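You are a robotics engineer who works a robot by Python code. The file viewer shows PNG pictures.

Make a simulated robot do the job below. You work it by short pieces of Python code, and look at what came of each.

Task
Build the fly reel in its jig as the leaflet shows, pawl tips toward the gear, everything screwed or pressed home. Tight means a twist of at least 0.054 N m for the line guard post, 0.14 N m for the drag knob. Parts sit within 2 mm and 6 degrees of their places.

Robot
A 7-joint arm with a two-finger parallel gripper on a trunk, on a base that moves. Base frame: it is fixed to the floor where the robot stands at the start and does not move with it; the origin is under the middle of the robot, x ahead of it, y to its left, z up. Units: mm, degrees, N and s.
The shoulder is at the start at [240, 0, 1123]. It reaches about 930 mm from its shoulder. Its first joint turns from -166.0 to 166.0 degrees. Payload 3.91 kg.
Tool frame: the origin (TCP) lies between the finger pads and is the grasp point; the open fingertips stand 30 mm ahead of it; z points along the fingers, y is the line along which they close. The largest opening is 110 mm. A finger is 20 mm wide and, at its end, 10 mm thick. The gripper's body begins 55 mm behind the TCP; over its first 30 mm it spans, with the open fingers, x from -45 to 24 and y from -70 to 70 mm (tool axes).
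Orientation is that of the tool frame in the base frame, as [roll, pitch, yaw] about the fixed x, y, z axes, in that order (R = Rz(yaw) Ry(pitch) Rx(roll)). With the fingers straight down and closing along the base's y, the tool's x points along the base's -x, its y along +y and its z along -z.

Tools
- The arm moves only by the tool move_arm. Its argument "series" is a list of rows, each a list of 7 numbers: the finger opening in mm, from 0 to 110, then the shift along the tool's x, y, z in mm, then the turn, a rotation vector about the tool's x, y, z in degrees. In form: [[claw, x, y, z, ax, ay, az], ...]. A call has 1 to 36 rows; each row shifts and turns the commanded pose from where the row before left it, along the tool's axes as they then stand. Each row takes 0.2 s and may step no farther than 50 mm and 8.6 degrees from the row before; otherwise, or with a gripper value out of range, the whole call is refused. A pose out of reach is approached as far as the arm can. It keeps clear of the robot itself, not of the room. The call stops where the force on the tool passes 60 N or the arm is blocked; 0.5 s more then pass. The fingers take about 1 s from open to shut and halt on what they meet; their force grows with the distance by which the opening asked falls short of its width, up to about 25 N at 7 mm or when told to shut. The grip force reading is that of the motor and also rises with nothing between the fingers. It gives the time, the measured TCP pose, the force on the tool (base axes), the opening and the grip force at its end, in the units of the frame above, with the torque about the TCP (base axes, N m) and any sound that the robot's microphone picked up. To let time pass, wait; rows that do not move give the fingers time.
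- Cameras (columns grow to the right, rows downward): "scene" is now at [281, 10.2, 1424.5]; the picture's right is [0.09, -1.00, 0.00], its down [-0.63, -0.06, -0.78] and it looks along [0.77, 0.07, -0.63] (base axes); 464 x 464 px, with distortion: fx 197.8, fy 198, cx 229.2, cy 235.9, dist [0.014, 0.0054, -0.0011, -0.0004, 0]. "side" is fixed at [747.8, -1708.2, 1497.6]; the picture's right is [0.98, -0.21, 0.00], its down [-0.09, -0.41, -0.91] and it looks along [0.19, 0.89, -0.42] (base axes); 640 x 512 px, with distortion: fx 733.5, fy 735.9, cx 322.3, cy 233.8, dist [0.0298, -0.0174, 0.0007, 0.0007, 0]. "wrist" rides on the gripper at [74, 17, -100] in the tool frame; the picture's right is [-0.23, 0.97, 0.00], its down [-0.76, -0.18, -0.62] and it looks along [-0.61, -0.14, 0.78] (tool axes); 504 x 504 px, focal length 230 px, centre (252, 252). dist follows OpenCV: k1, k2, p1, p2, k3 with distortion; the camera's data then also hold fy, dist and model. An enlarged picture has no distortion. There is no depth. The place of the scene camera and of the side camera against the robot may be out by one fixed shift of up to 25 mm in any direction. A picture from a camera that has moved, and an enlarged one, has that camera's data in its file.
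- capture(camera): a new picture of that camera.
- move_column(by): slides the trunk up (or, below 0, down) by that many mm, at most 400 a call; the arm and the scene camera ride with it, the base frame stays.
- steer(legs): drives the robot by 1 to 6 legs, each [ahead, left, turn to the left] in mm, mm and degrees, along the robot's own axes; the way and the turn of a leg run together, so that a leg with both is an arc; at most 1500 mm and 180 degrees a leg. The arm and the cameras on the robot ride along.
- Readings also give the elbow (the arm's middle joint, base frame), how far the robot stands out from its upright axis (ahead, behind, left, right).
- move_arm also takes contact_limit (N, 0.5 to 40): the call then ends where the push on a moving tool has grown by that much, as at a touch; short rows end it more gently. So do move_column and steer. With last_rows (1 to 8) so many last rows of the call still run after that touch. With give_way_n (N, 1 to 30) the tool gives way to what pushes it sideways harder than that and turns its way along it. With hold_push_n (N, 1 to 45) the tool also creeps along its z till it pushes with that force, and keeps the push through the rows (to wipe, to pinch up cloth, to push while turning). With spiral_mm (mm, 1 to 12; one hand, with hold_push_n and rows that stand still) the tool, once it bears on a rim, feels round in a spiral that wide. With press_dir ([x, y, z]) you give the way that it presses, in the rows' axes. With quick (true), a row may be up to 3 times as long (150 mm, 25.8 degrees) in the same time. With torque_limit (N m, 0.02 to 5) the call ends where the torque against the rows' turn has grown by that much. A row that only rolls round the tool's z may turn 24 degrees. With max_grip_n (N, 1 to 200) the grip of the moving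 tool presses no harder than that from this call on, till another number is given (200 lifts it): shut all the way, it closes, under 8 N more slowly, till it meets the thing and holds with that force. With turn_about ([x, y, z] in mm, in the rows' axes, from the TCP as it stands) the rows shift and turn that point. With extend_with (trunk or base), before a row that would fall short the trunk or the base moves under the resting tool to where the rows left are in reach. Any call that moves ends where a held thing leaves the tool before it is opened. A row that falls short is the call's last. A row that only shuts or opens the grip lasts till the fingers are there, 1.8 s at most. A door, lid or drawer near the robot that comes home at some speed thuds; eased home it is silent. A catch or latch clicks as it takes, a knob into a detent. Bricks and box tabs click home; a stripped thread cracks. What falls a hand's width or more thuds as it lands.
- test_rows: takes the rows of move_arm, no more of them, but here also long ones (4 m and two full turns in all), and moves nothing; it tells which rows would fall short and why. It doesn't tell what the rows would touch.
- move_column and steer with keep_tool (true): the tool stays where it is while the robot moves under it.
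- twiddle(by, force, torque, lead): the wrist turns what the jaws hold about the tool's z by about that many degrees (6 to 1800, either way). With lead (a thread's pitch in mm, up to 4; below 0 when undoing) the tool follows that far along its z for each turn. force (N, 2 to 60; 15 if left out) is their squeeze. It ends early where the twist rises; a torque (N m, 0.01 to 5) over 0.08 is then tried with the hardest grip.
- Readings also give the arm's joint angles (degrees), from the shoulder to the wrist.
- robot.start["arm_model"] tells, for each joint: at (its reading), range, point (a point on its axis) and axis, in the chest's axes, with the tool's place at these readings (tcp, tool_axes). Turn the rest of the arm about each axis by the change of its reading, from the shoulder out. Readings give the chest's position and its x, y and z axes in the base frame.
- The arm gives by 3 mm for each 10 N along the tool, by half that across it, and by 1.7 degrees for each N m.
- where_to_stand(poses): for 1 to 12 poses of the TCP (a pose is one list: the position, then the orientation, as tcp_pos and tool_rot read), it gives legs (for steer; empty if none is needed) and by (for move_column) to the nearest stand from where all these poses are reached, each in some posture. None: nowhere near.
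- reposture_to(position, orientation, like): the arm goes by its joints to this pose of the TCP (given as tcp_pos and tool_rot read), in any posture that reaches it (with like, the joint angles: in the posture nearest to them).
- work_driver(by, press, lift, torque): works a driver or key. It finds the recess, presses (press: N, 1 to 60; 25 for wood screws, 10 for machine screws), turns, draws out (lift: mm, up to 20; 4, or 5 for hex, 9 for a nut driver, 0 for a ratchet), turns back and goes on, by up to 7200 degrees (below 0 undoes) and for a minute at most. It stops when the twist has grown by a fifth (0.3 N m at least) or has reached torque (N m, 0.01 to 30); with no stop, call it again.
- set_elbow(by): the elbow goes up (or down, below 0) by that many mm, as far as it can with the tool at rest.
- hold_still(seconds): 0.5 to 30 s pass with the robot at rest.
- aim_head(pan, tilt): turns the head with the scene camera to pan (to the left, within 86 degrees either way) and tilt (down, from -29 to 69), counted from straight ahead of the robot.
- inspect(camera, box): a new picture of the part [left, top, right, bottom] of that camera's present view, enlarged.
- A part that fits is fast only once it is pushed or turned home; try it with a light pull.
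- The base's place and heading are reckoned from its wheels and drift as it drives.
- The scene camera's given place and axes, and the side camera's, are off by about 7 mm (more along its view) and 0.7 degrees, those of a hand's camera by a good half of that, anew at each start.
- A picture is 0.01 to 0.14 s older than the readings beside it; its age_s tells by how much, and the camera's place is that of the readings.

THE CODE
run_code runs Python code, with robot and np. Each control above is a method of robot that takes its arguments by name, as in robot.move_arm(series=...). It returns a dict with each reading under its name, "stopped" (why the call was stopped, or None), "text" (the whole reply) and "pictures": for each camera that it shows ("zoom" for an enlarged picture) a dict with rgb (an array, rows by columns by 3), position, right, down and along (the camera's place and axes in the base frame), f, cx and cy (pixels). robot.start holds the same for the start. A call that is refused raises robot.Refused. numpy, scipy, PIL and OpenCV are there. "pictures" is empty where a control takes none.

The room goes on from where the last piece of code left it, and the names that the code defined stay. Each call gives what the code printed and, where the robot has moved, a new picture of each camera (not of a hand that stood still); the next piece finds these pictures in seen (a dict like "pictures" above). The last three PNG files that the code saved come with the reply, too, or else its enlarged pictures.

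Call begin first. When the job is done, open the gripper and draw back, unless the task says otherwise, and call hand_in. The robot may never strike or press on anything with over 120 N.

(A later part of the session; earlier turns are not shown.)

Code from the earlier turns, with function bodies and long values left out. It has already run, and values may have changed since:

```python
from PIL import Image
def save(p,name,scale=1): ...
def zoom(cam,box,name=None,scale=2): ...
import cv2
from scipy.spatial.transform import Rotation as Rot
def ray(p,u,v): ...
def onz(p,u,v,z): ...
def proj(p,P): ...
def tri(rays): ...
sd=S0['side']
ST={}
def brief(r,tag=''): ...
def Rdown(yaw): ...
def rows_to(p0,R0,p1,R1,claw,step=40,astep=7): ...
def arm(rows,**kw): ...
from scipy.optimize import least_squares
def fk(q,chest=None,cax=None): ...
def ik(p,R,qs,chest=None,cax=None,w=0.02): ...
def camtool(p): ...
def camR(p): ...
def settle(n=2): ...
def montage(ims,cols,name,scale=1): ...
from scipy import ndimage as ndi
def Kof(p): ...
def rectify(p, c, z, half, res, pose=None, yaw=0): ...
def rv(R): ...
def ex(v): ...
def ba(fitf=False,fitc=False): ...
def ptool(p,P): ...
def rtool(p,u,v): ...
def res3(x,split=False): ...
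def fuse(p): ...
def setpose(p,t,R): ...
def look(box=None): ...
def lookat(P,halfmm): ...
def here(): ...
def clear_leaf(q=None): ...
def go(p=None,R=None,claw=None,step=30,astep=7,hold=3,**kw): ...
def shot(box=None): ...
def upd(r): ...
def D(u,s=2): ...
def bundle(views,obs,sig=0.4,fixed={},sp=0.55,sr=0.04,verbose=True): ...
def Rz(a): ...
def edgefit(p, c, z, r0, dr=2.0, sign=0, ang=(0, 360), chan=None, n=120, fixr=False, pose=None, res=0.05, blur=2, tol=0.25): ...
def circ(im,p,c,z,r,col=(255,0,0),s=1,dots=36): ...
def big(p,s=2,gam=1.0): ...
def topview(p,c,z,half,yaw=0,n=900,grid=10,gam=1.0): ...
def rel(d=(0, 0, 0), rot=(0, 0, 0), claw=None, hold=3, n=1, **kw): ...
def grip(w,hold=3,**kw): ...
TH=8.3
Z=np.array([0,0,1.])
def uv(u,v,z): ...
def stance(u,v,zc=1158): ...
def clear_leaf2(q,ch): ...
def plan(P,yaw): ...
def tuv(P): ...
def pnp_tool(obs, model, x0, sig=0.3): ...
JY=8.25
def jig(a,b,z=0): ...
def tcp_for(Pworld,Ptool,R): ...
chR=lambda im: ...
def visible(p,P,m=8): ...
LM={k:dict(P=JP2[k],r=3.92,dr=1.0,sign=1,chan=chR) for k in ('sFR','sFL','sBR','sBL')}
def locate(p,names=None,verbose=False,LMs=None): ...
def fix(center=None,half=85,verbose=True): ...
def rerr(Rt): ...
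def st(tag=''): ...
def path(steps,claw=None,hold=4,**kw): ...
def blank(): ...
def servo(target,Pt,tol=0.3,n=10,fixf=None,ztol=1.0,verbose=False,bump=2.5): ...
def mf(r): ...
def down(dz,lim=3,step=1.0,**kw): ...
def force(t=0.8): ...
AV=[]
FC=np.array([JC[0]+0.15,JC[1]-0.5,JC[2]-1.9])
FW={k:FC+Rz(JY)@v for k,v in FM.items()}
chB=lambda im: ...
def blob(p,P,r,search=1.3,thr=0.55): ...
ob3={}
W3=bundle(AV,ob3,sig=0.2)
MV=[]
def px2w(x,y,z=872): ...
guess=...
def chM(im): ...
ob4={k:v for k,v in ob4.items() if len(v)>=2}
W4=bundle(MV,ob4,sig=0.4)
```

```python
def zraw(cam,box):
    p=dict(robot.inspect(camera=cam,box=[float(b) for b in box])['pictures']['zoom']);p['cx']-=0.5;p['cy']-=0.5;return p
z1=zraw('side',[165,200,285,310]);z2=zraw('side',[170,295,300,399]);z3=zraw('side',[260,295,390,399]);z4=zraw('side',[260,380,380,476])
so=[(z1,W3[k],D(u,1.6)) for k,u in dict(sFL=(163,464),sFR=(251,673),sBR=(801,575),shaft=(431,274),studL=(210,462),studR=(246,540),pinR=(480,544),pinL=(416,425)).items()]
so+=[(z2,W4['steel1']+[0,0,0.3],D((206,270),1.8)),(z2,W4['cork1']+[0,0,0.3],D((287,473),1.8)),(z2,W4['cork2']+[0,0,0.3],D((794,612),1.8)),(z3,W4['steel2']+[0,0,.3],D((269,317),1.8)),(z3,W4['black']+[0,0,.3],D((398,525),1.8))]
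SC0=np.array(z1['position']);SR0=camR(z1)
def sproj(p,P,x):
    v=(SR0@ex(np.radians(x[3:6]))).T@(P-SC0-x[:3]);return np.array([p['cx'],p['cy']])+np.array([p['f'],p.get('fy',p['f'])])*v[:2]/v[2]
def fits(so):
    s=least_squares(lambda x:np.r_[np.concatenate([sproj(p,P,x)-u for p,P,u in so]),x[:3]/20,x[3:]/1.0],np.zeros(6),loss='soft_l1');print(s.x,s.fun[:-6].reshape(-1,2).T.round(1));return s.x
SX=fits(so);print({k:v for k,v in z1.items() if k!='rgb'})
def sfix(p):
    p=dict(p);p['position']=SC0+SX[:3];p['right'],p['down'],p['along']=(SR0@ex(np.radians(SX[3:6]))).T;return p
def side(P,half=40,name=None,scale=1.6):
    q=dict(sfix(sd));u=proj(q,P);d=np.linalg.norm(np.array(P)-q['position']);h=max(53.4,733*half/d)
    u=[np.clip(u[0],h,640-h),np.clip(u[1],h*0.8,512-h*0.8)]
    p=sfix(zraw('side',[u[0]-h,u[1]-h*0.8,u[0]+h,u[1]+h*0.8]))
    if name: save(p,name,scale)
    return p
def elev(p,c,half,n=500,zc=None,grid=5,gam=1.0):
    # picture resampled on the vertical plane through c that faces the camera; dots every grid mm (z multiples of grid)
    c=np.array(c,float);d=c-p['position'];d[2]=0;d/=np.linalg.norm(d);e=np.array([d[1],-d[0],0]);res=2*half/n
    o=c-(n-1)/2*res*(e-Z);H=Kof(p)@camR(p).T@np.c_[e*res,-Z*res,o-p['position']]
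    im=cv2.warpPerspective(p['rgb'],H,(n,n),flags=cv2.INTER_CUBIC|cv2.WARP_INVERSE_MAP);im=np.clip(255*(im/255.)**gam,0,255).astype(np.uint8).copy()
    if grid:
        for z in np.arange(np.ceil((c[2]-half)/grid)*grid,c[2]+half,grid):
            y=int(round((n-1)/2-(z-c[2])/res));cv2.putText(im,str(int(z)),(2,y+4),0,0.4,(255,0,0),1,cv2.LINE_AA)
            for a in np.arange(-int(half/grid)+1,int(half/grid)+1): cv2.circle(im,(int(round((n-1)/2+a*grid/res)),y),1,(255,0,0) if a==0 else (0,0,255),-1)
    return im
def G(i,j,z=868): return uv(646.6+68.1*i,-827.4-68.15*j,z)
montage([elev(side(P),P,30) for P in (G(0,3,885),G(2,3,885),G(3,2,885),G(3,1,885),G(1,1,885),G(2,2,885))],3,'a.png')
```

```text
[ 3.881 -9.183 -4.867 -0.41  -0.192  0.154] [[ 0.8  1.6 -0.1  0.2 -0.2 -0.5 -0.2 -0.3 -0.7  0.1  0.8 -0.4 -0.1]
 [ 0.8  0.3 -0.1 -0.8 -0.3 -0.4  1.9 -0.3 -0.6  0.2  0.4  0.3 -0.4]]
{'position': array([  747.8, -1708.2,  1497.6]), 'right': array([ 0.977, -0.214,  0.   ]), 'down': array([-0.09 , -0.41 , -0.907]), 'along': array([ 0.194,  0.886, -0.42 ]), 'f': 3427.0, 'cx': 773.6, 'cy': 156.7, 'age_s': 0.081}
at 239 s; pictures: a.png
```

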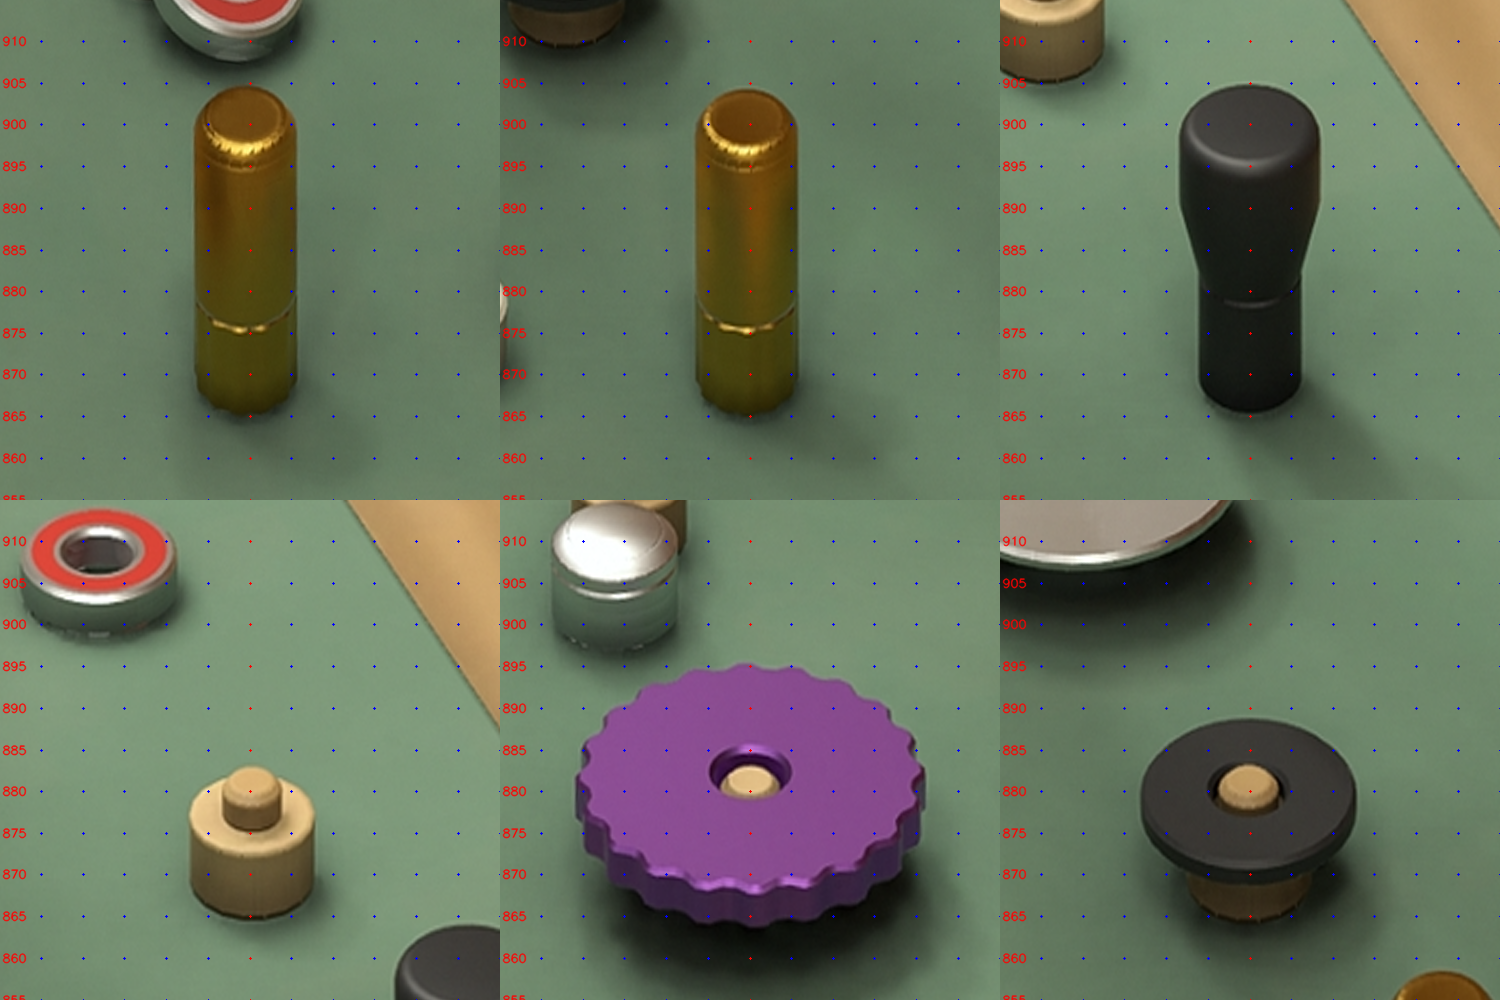

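```python
ZM=869.1
def fingermask(p,m=3):
    M_=np.zeros((504,504),np.uint8);w=p['w']
    for sg in (-1,1):
        for (y0,y1,z0,z1) in ((0.1,11.3,6,30.2),(0.1,16.5,-55,8)):
            pts=np.array([ptool(p,[x,sg*(w/2+y),z]) for x in (-10.2,10.2) for y in (y0,y1) for z in (z0,z1)])
            cv2.fillConvexPoly(M_,cv2.convexHull(np.clip(pts,-3000,3000).astype(np.int32)),1)
    pts=np.array([ptool(p,[x,y,z]) for x in (-45,24.5) for y in (-71,71) for z in (-54,-80)])
    cv2.fillConvexPoly(M_,cv2.convexHull(np.clip(pts,-8000,8000).astype(np.int32)),1)
    return cv2.dilate(M_,np.ones((2*m+1,2*m+1),np.uint8))>0
def projv(p,P):
    v=(np.asarray(P)-p['position'])@camR(p);return np.stack([p['cx']+p['f']*v[...,0]/v[...,2],p['cy']+p.get('fy',p['f'])*v[...,1]/v[...,2]],-1)
def silpts(p,c,prof,Rp_=None,step=4):
    Rp_=np.eye(3) if Rp_ is None else Rp_
    th=np.linspace(0,2*np.pi,120,endpoint=False)
    L=np.concatenate([np.c_[r*np.cos(th),r*np.sin(th),np.full(120,z)] for r,z in prof])
    u=projv(p,L@Rp_.T+c);h=cv2.convexHull(u.astype(np.float32),returnPoints=False)[:,0]
    cen=u.mean(0);Ls=[];Ns=[]
    for a,b in zip(h,np.roll(h,-1)):
        d=u[b]-u[a];l=np.linalg.norm(d)
        if l<1e-3: continue
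        n_=np.array([d[1],-d[0]])/l
        if n_@(u[a]-cen)<0: n_=-n_
        k=max(1,int(l/step))
        for t in np.arange(k)/k: Ls.append(L[a]*(1-t)+L[b]*t);Ns.append(n_)
    return np.array(Ls),np.array(Ns)
def silfit(views,c0,prof,Rp_=None,search=(2.0,0.8,0.4),sz=0.01,sr=0.15,chan=None,sign=0,draw=None,sel=None):
    # returns base point of the solid; sz: prior on height, sr: prior on outline swelling (mm)
    views=views if isinstance(views,list) else [views]
    c0=np.array(c0,float);x=np.zeros(4);Rq=np.eye(3) if Rp_ is None else Rp_
    masks=[fingermask(p) if 'w' in p else np.zeros(p['rgb'].shape[:2],bool) for p in views]
    for S_ in search:
        dat=[]
        for p,mk in zip(views,masks):
            c=c0+x[:3];Ls,Ns=silpts(p,c,prof,Rp_);u=projv(p,Ls@Rq.T+c);k=p['f']/((c-p['position'])@p['along'])
            H_,W_=mk.shape;ok=(u[:,0]>4)&(u[:,0]<W_-5)&(u[:,1]>4)&(u[:,1]<H_-5)
            ok[ok]&=~mk[u[ok,1].astype(int),u[ok,0].astype(int)]
            if sel is not None: ok&=sel(Ls)
            Ls,Ns,u=Ls[ok],Ns[ok],u[ok]
            if len(u)<4: continue
            ts=np.arange(-S_*k-1,S_*k+1,0.25)+x[3]*k;Q=(u[:,None]+ts[None,:,None]*Ns[:,None]).astype(np.float32)
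            img=p['rgb'].astype(np.float32);img=img if chan is None else chan(img)
            Sx=cv2.remap(img,Q[...,0],Q[...,1],cv2.INTER_CUBIC,borderMode=cv2.BORDER_REPLICATE).reshape(len(u),len(ts),-1)
            Gd=ndi.gaussian_filter1d(Sx,3,axis=1,order=1,mode='nearest');g=np.linalg.norm(Gd,axis=2) if sign==0 else sign*Gd.mean(2)
            g[mk[np.clip(Q[...,1],0,H_-1).astype(int),np.clip(Q[...,0],0,W_-1).astype(int)]]=0
            j=g.argmax(1);good=(j>0)&(j<len(ts)-1)
            dat.append((p,Ls[good],Ns[good],Q[np.arange(len(u)),j][good],k,len(u)))
        def res(x): return np.concatenate([(((Q-projv(p,Ls@Rq.T+c0+x[:3]))*Ns).sum(1)/k-x[3]) for p,Ls,Ns,Q,k,_ in dat])
        sc=max(0.08,S_/6)
        def full(x):
            e=res(x);return np.r_[np.sign(e)*np.sqrt(np.log1p((e/sc)**2))*0.4,x[2]/sz,x[3]/sr,x[:2]/5]
        x=least_squares(full,x,x_scale=[1,1,min(1,sz),min(1,sr)]).x
    e=res(x);qf=(np.abs(e)<0.2).sum()/sum(d[5] for d in dat)
    if draw is not None:
        for p,Ls,Ns,Q,k,_ in dat:
            im=big(p,2,0.8)
            for a in projv(p,Ls@Rq.T+c0+x[:3])[::2]: cv2.circle(im,tuple(int(round(v*16)) for v in (a+0.5)*2-0.5),18,(255,0,0),-1,cv2.LINE_AA,4)
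            draw.append(im)
    return c0+x[:3],round(float(x[3]),2),round(float(qf),2)
POST=[(5.5,0),(6,0.6),(6,30),(5.5,31.3),(4.2,32)]
def chGreen(im): return 200*(im[...,1]-im[...,0])/(im[...,1]+im[...,0]+20)
PA=G(2,3,ZM)
go(PA+[0,0,110],Rdown(110),claw=34,step=25)
go(PA+[0,0,72],Rdown(110),step=10)
p=lookat(PA+[0,0,16],30);dr=[]
print(PA,silfit(p,PA,POST,draw=dr,chan=chGreen,sign=1),silfit(p,PA,POST),p['t'])
Image.fromarray(dr[0]).save('a.png')
```

```text
[ 923.555 -908.04   869.1  ] (array([ 923.072, -907.953,  869.1  ]), 0.01, 0.76) (array([ 923.477, -908.11 ,  869.1  ]), -0.24, 0.53) [ 923.492 -908.178  940.34 ]
at 244 s; pictures: scene, wrist, side, a.png
```

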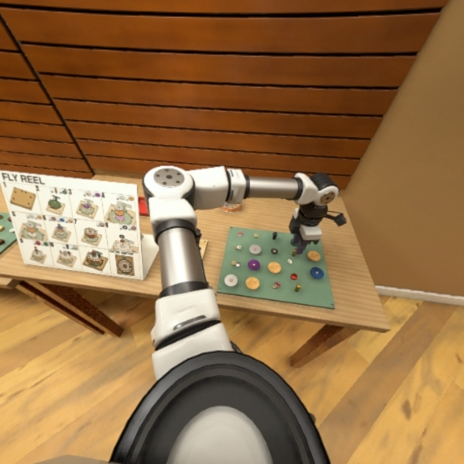

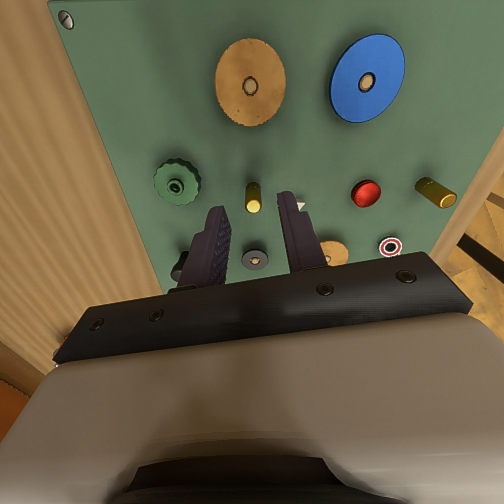

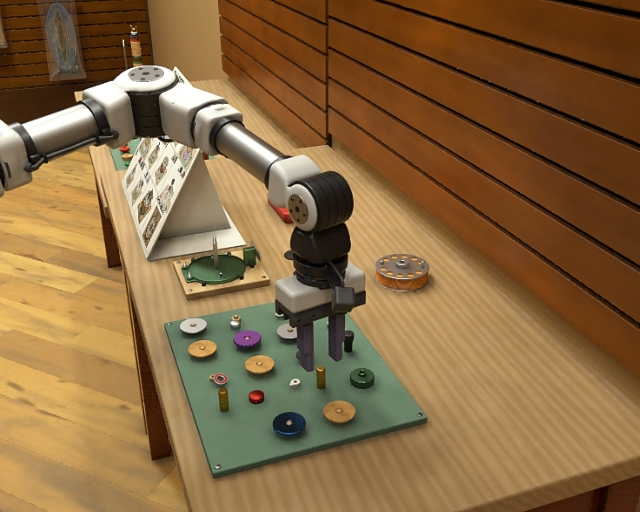

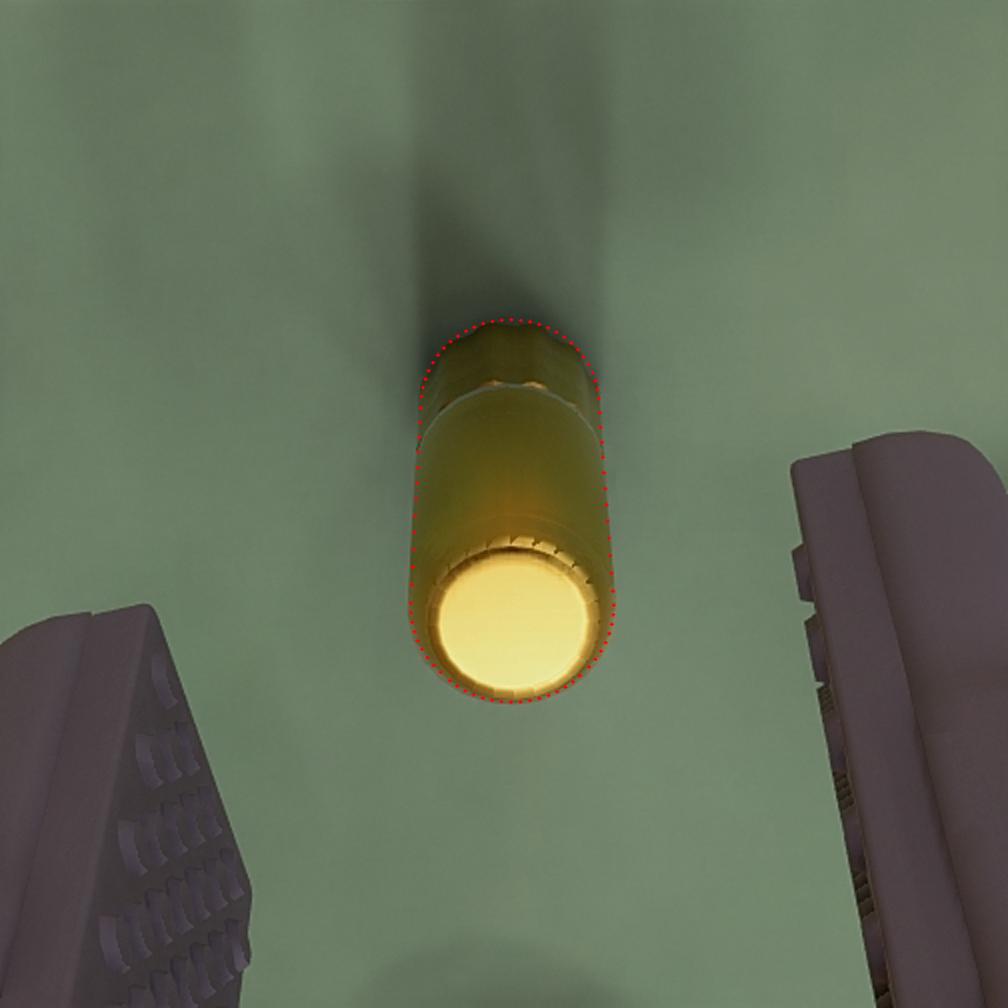

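```python
def pfix(c,prof,half=30,Rp_=None,**kw):
    # locate the hand against a round part whose base is taken to be at c
    zc=np.mean([z for r,z in prof]);p=lookat(np.array(c)+[0,0,zc],half)
    cc,sw,qf=silfit(p,c,prof,Rp_,**kw);setpose(p,p['t']+(np.array(c)-cc),p['R']);p['res']=(sw,qf)
    ST['p']=p['t'].copy();ST['R']=p['R'].copy();return p
def toolview(p):
    q=dict(p);return setpose(q,np.zeros(3),np.eye(3))
FLIP=np.diag([-1.,1,-1])
def inhand(base,prof,half=30,name='a.png',tilt=None,**kw):
    # base: guessed tool coordinates of the part's base centre
    base=np.array(base,float);zc=np.mean([z for r,z in prof])
    p=toolview(lookat(ST['p']+ST['R']@(base-[0,0,zc]),half));dr=[]
    c,sw,qf=silfit(p,base,prof,FLIP if tilt is None else tilt,draw=dr,**kw)
    if name and dr: Image.fromarray(dr[0]).save(name)
    print('in hand',c.round(2),sw,qf);return c
grip(24)
go(PA+[0,0,41],Rdown(110),step=5,contact_limit=3)
p=servo(PA+[0,0,40],[0,0,0],tol=0.4,fixf=lambda:pfix(PA,POST,chan=chGreen,sign=1),verbose=True)
zg=p['t'][2]-ZM
brief(grip(16));brief(grip(0,max_grip_n=6));brief(grip(0,max_grip_n=200))
zg=(zg+ST['p'][2]-ZM)/2
path([(0,0,4)]*8)
HB=inhand([0,0,zg],POST,chan=chGreen,sign=1);side(ST['p']-[0,0,25],name='b.png')
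```

```text
err [-0.25 -0.14 -1.84] (0.08, 0.76)
  err [-0.33 -0.23 -0.73] (0.06, 0.79)
  err [ 0.21 -0.   -0.24] (0.05, 0.77)
servo 2 err [ 0.21 -0.   -0.24] rot [179.99   0.13 -70.24] (0.05, 0.77)
 t 251.1 p [923.8, -907.2, 909.3] rot [180.0, 0.1, -70.2] F [-0.1, 0.6, -0.8] T [-0.02, 0.01, 0.01] w 15.6 g 0.1 stop None ['mean force: [-0.29, -0.05, 0.04]', "joints allow a turn about the tool's z of: [160.0, -180.0]"]
 t 252.7 p [923.8, -907.2, 909.3] rot [180.0, 0.1, -70.2] F [0.6, 1.1, -0.7] T [-0.02, 0.0, 0.03] w 12.1 g 6.9 stop None ['mean force: [0.23, -0.18, -0.08]', "joints allow a turn about the tool's z of: [160.0, -180.0]"]
 t 253.6 p [923.8, -907.2, 909.3] rot [180.0, 0.1, -70.2] F [-0.2, 0.0, 0.6] T [0.01, 0.0, 0.0] w 11.9 g 23.2 stop None ['mean force: [0.22, -0.21, 0.04]', "joints allow a turn about the tool's z of: [160.0, -180.0]"]
in hand [ 0.04 -0.01 40.23] -0.02 0.92
at 256 s; pictures: scene, wrist, side, a.png, b.png
```

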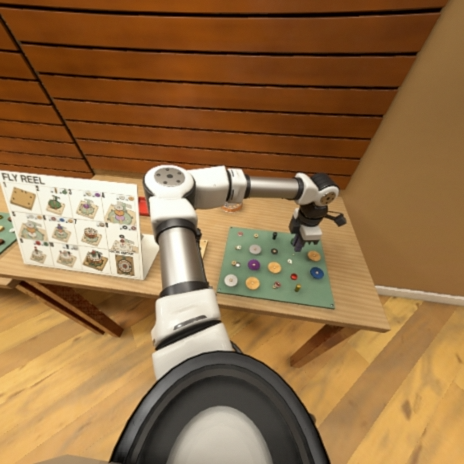

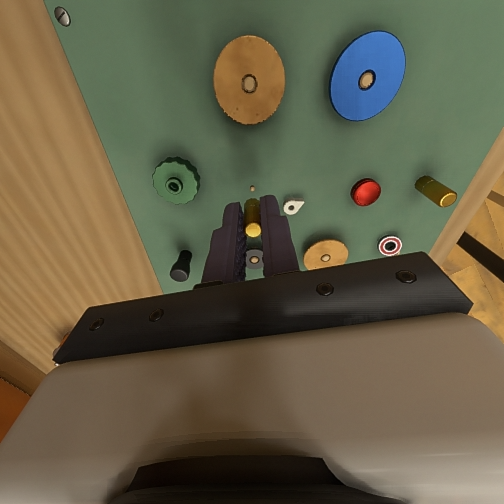

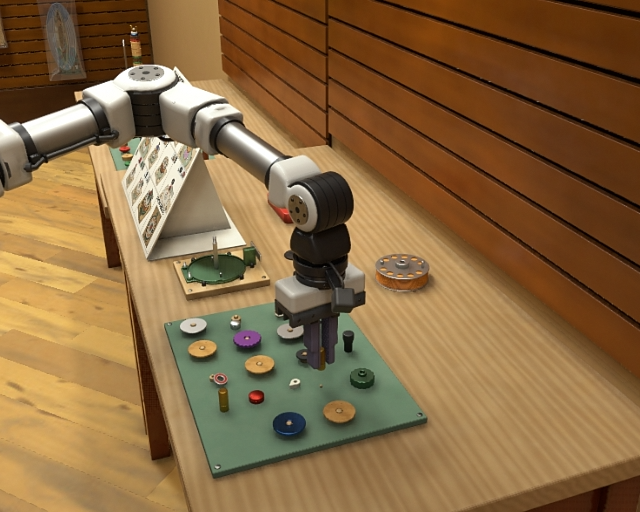

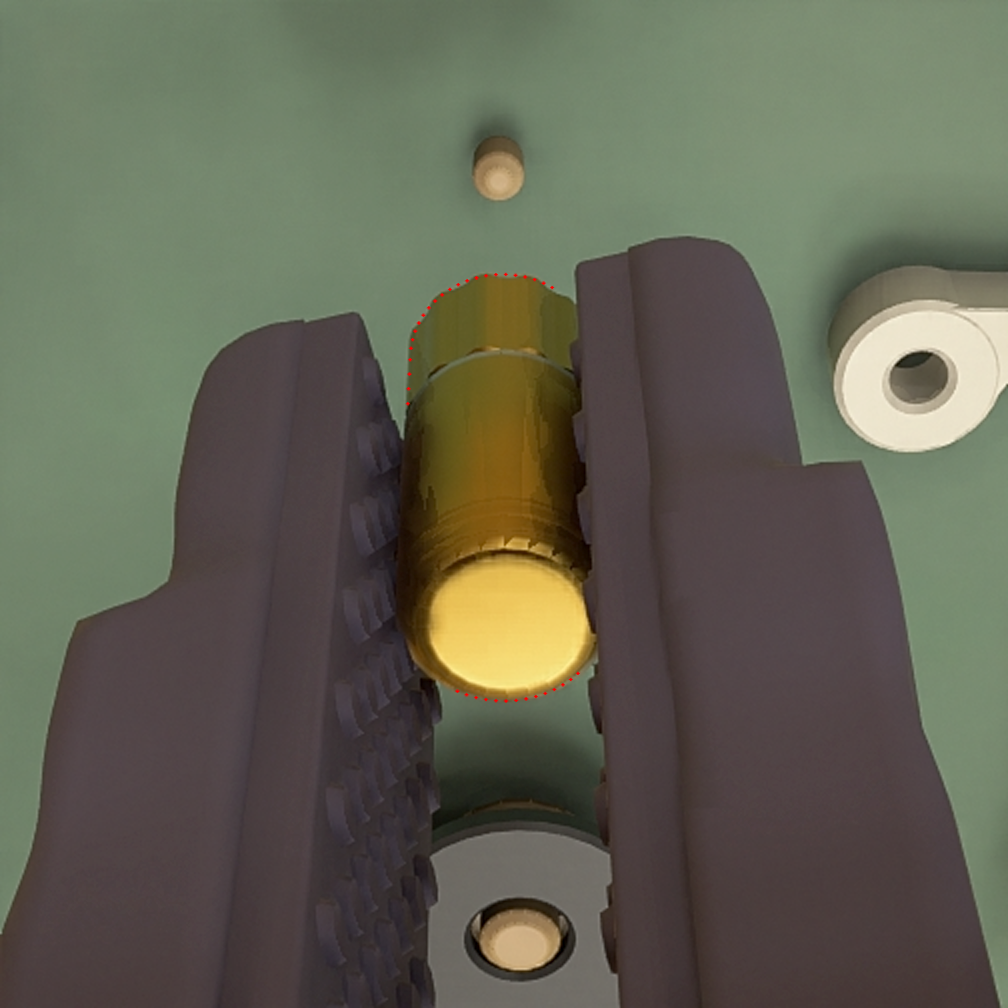

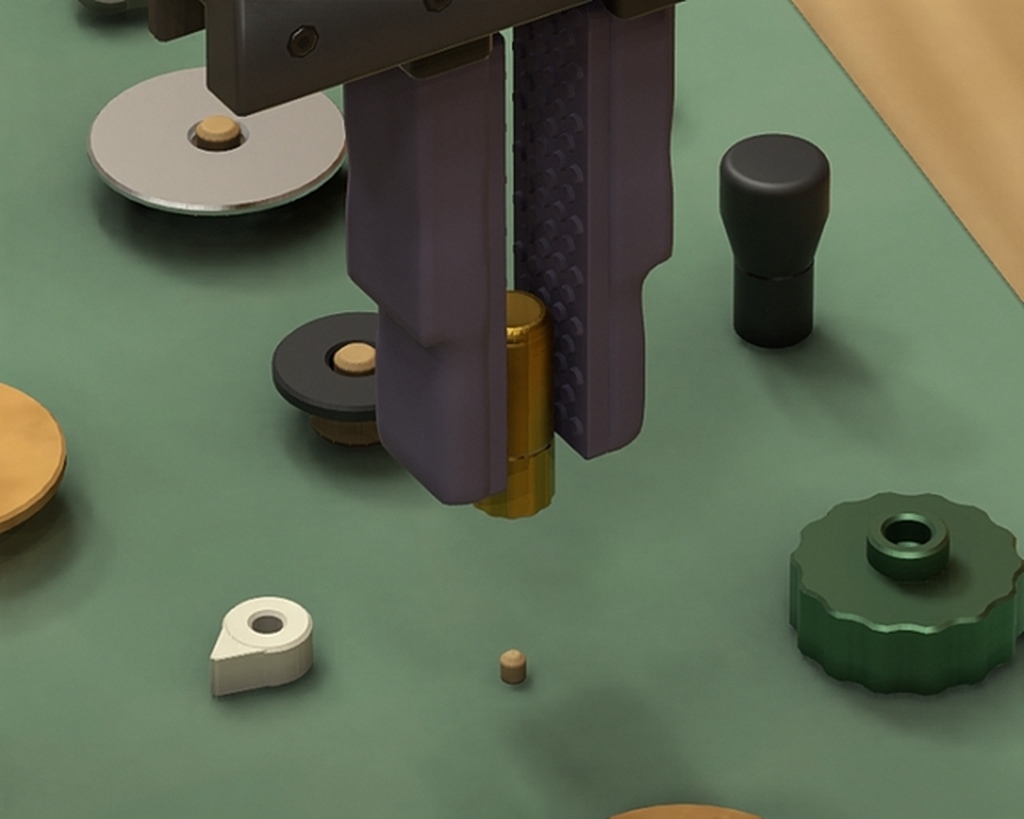

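```python
for k,r_ in dict(shaft=2.07,studL=1.58,studR=1.57).items(): LM[k]=dict(P=W3[k],r=r_,dr=0.6,sign=-1,chan=chB,q=0.9)
def travel(P,yaw,zs=1000,step=30):
    P=np.array(P,float)
    if ST['p'][2]<zs-5: go([ST['p'][0],ST['p'][1],zs],None,step=15,hold=0)
    go([P[0],P[1],max(zs,P[2])],Rdown(yaw),step=step)
sR=W3['studR']
travel(sR,110);go(sR+[0,0,HB[2]+12],Rdown(110),step=8,contact_limit=3)
jf=lambda:fix(jig(0,-15,10),100,verbose=False)
p=servo(sR+[0,0,3],HB,tol=0.3,fixf=jf,verbose=True);print(clear_leaf())
save(p,'a.png',2);side(sR,name='b.png');zoom('scene',[140,210,217,287],'c.png',2)
```

```text
err [-0.65  1.46 -9.91] {'sFR': 0.02, 'sBR': 0.06, 'sBL': 0.04, 'shaft': 0.09, 'studL': 0.06}
  err [ 0.3   1.06 -1.69] {'sFR': 0.04, 'sFL': 0.1, 'sBR': 0.06, 'shaft': 0.12, 'studL': 0.06}
  err [-0.12  0.04  0.12] {'sFR': 0.05, 'sBR': 0.09, 'sBL': 0.03, 'shaft': 0.09, 'studL': 0.03}
servo 2 err [-0.12  0.04  0.12] rot [-179.99    0.08  -70.18] {'sFR': 0.05, 'sBR': 0.09, 'sBL': 0.03, 'shaft': 0.09, 'studL': 0.03}
[395, 159, 130, 222]
at 266 s; pictures: scene, wrist, side, a.png, b.png, c.png
```

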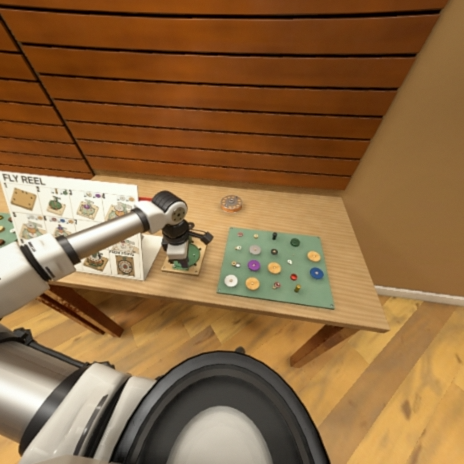

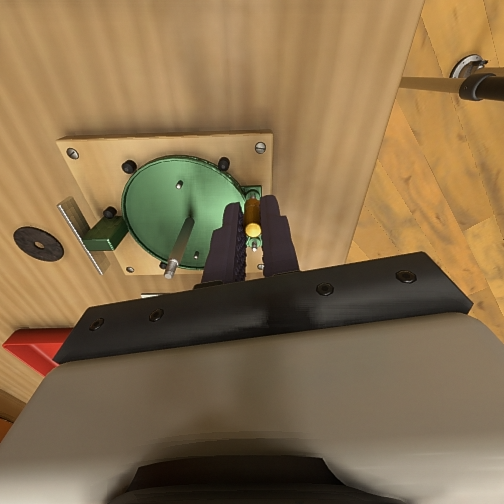

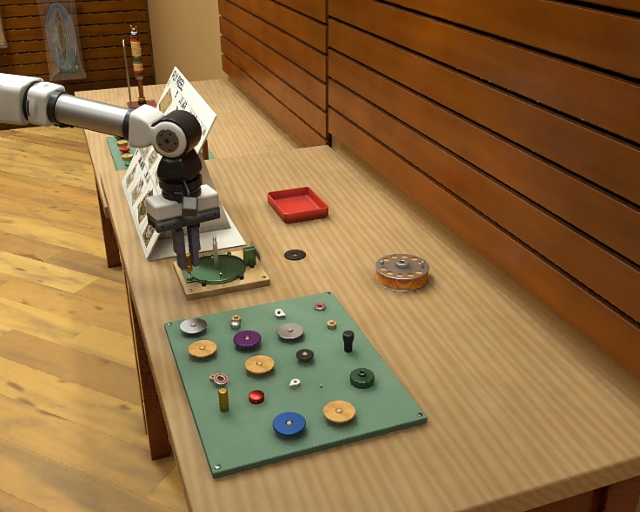

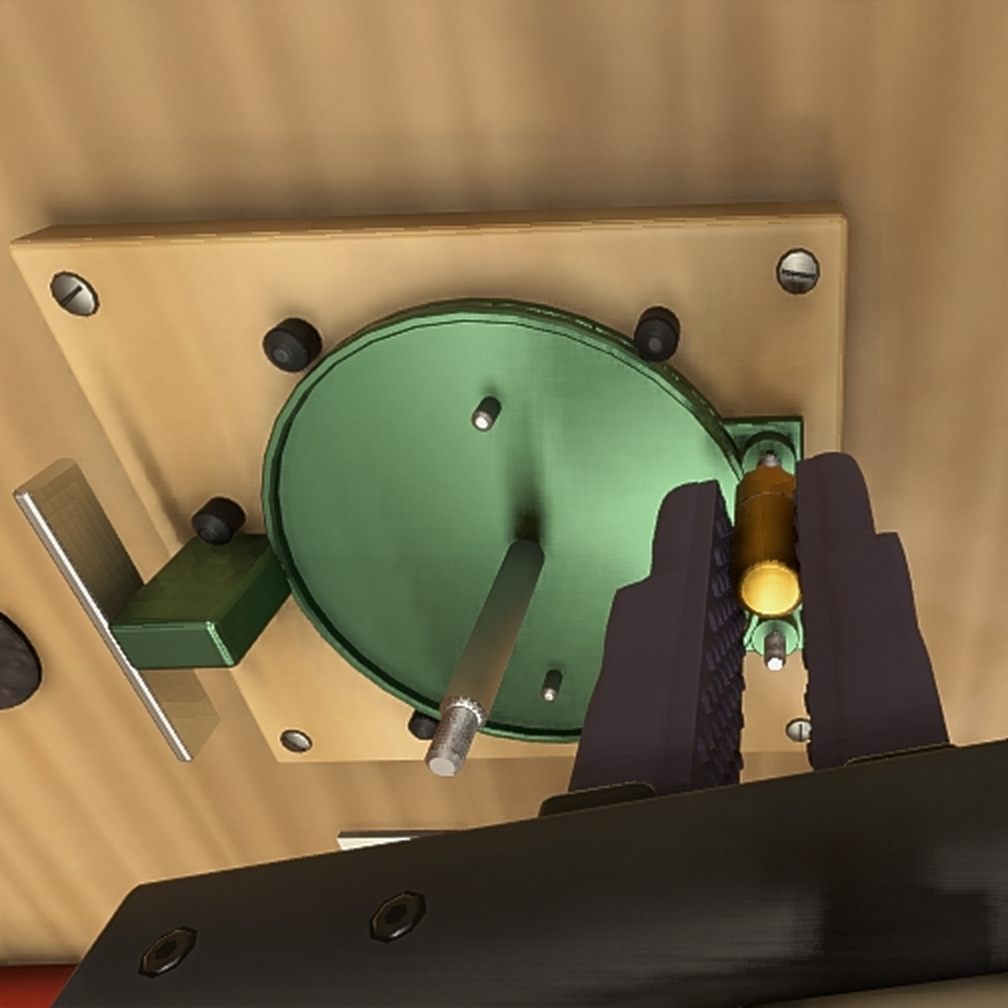

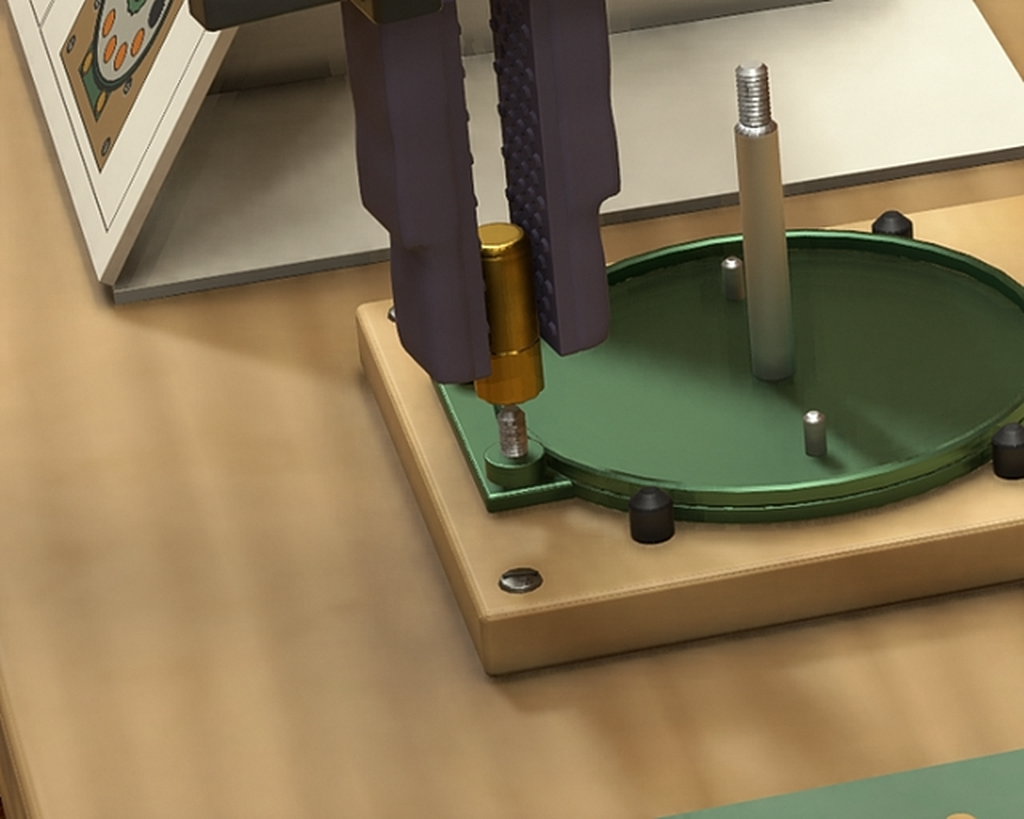

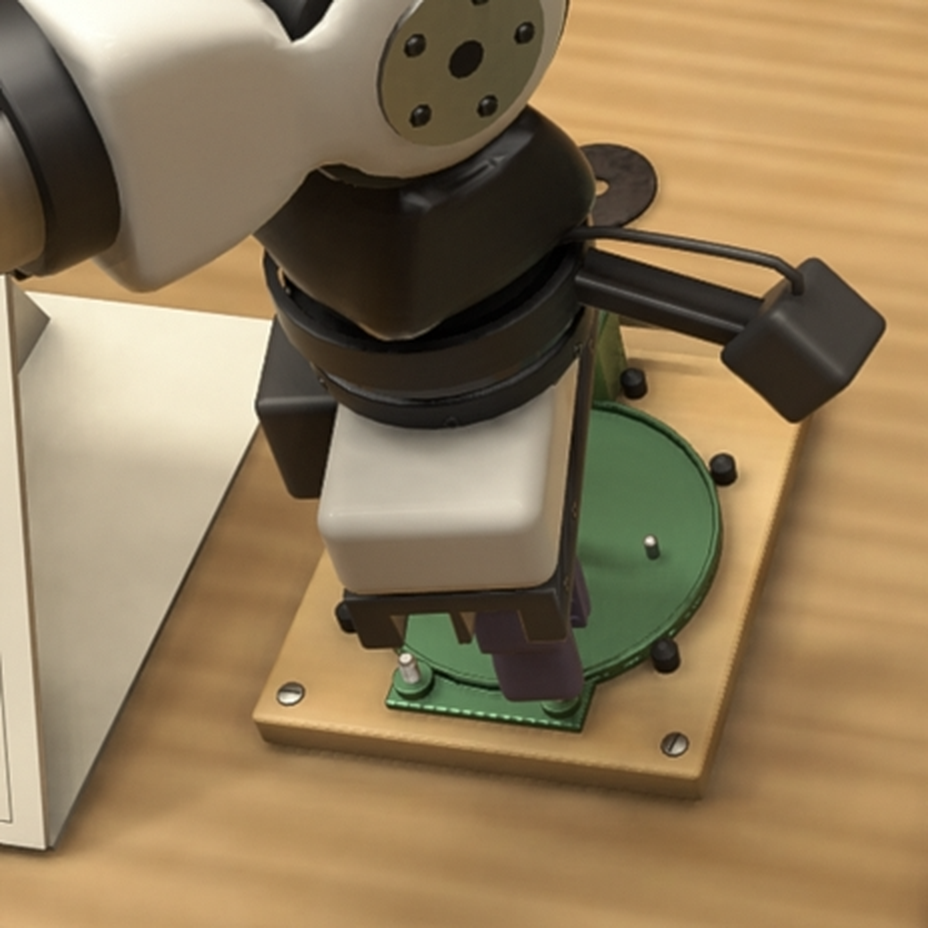

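```python
def where(Pt,ref,tag=''):
    p=jf();e=p['t']+p['R']@np.array(Pt,float)-ref;print(tag,'part-ref',e.round(2),'rot',np.round(Rot.from_matrix(p['R']).as_euler('xyz',degrees=True),1),len(p['res']));return e
r=down(14,3,step=0.7);brief(r);where(HB,sR);print(force())
inhand(HB,POST,chan=chGreen,sign=1);p=side(sR);Image.fromarray(elev(p,sR+[0,0,5],30,900)).save('b.png')
```

```text
STOPPED stopped in row 12: the force on the tool changed by as much as was asked; the commanded pose now lies on the row's line, as far along as the tool got
 t 268.8 p [763.4, -571.8, 928.7] rot [-180.0, 0.1, -70.2] F [0.4, 0.0, 0.5] T [0.02, -0.01, -0.01] w 11.9 g 22.8 stop stopped in row 12: the force on the tool changed by as much as was asked; the commanded pose now lies on the row's line, as far along as the tool got ["joints allow a turn about the tool's z of: [120.0, -210.0]", "stopped in row 12: the force on the tool changed by as much as was asked; the commanded pose now lies on the row's line, as far along as the tool got"]
 part-ref [ 0.45  0.27 -2.3 ] rot [-180.     0.1  -70.2] 4
[-0.38 -0.32 -0.09]
in hand [ 0.01  0.08 40.23] 0.08 0.73
at 270 s; pictures: scene, wrist, side, a.png, b.png
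```

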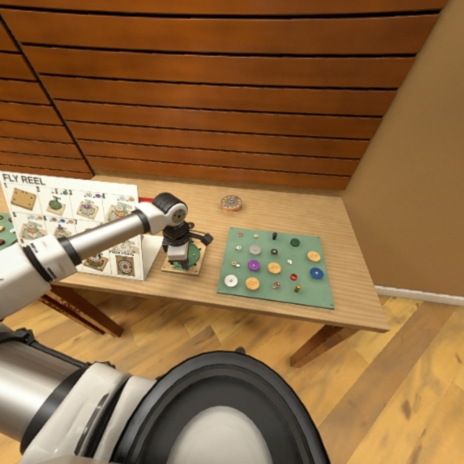

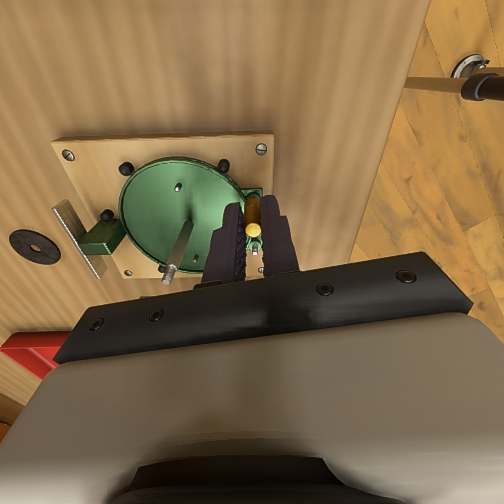

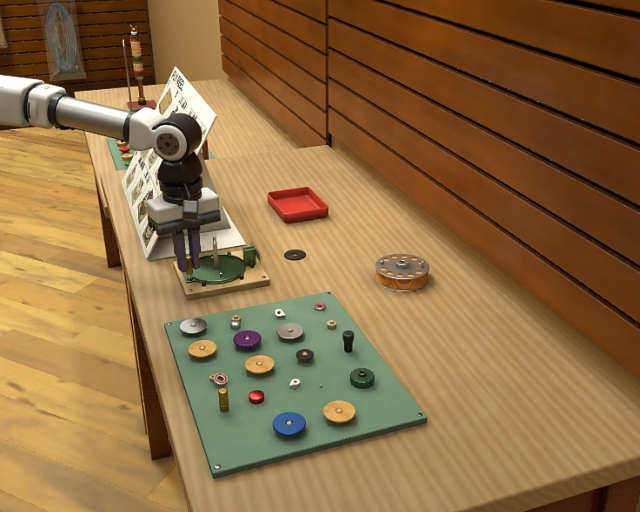

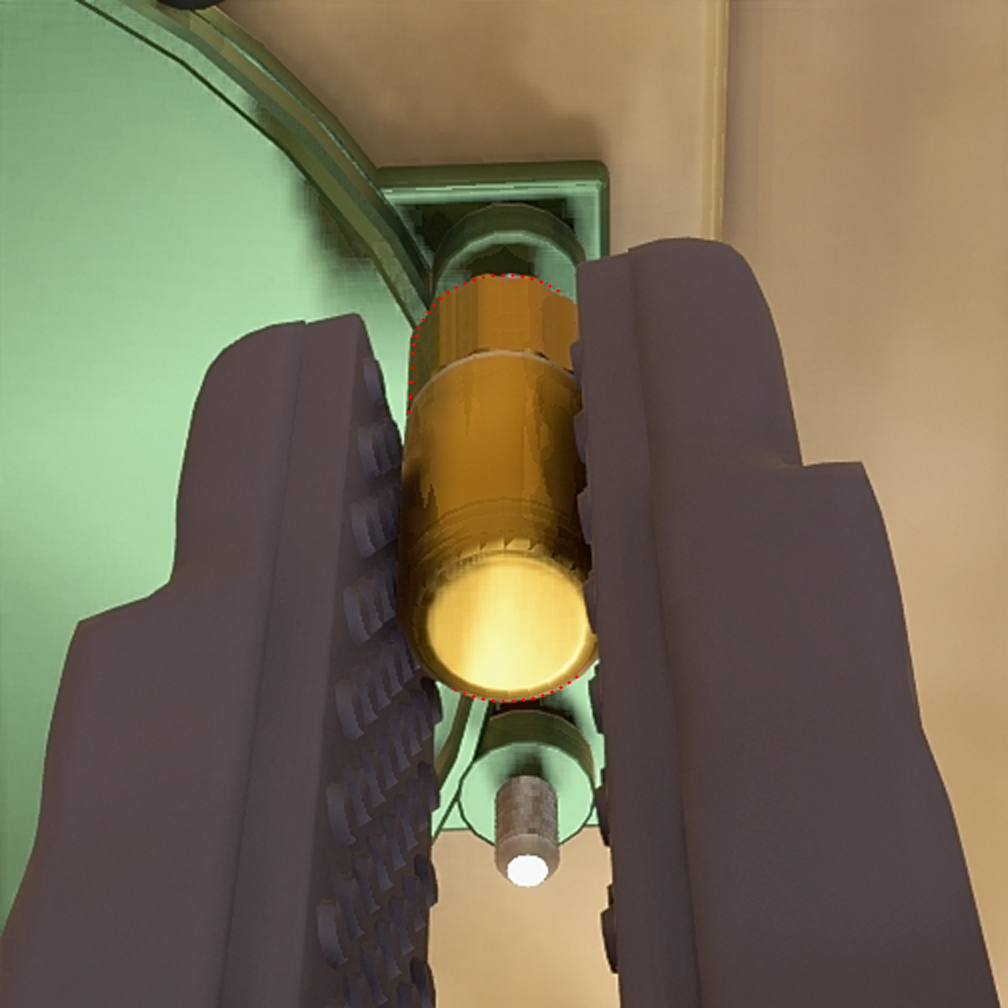

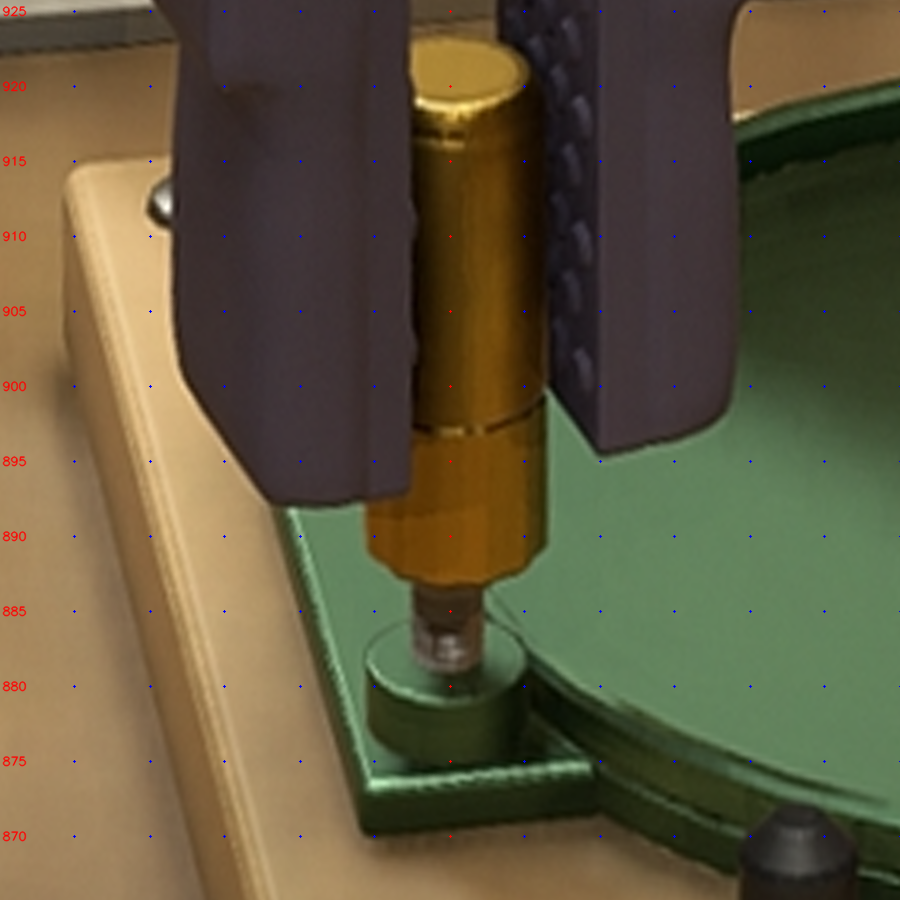

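```python
def short(r):
    ex_=[l for l in r['text'].split('\n') if not any(l.startswith(k) for k in ['time_s','tcp_pos','tool_rot','contact_force','torque:','gripper_width','finger_force','joint angles','elbow','trunk travel','robot x','stands out','chest','head pan','joints allow'])]
    print('t',r['time_s'],'p',r['tcp_pos'],'rot',r['tool_rot'],'F',r['contact_force'],'T',r['torque'],'w',r['gripper_width'],'g',r['finger_force'],[e[:220] for e in ex_])
brief=lambda r,tag='':short(r)
r=path([(0,0,0)]*10,hold=0,hold_push_n=5,give_way_n=1);brief(r);where(HB,sR);print(force())
p=side(sR);Image.fromarray(elev(p,sR+[0,0,5],30,900)).save('b.png')
```

```text
t 271.8 p [763.7, -571.9, 923.5] rot [-180.0, 0.1, -70.2] F [-0.7, 0.2, 5.4] T [-0.02, 0.07, 0.0] w 11.9 g 23.1 ['mean force: [-0.3, -0.08, 2.97]']
 part-ref [ 0.08  0.4  -7.33] rot [-180.     0.1  -70.2] 4
[-0.27  0.1   4.91]
at 273 s; pictures: scene, wrist, side, b.png
```

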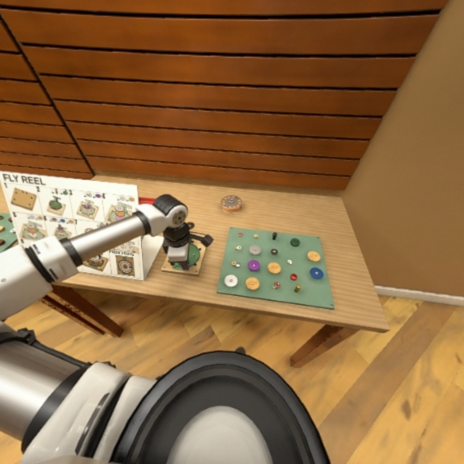

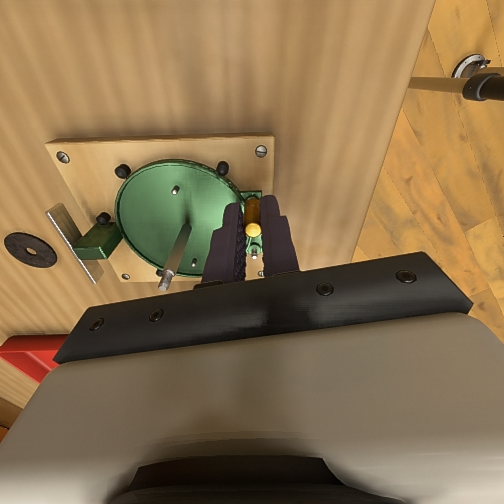

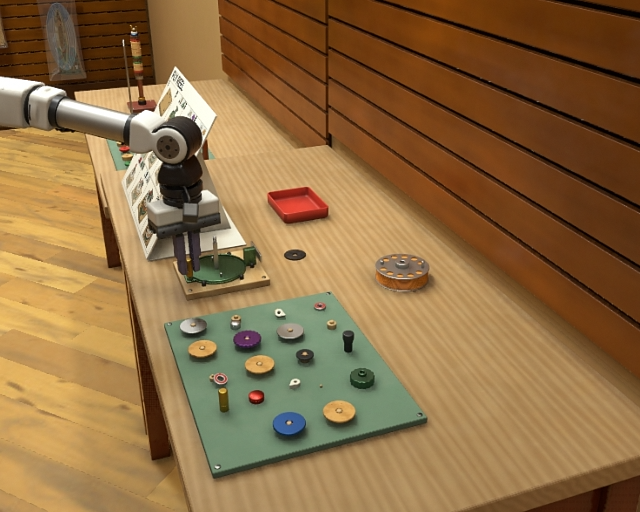

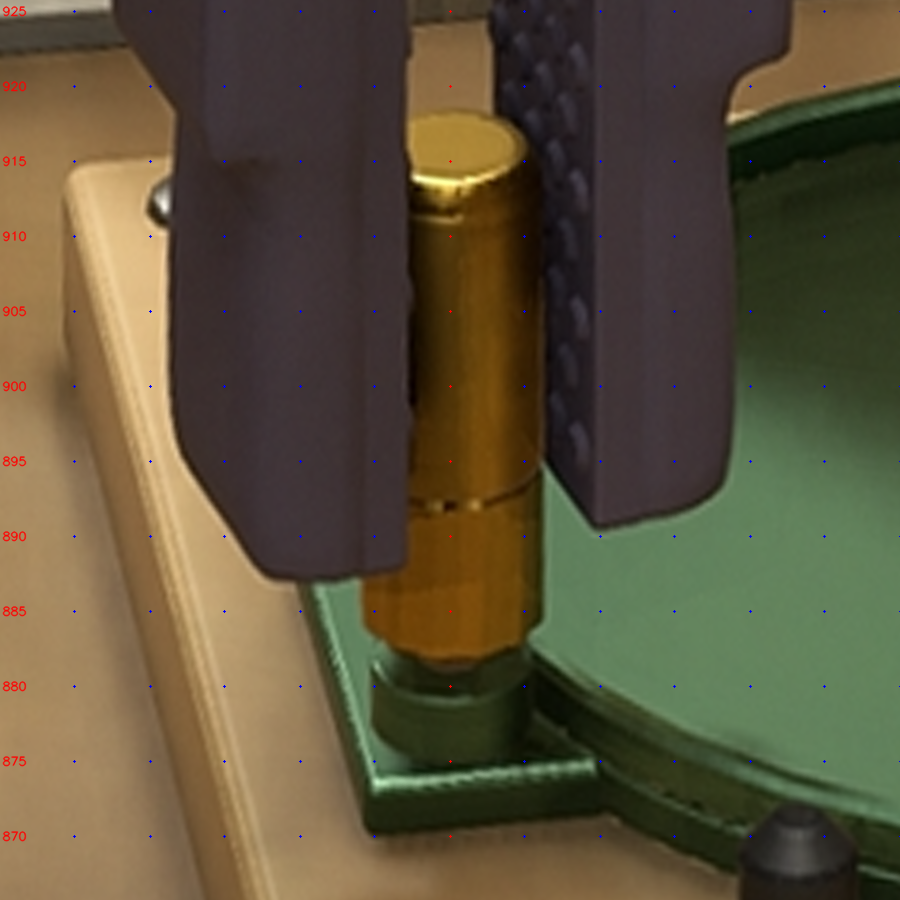

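```python
r=upd(robot.twiddle(by=360,force=15,torque=0.075,lead=0.8));brief(r);print(r['joint angles']);ST['claw']=r['gripper_width'];here()
where(HB,sR)
p=side(sR);Image.fromarray(elev(p,sR+[0,0,5],30,900)).save('b.png')
```

```text
t 297.4 p [763.3, -570.9, 922.5] rot [179.9, 0.0, -70.1] F [0.9, -0.9, 0.2] T [0.0, 0.02, -0.04] w 20.0 g 0.1 ['mean force: [0.23, 0.02, -0.01]', 'fingers rolled: 360.0', 'strokes: 4']
[-86.0, 103.0, 102.2, 122.1, 85.1, 73.0, 44.9]
 part-ref [ 0.03  0.28 -8.02] rot [179.9   0.  -70.1] 5
at 297 s; pictures: scene, wrist, side, b.png
```

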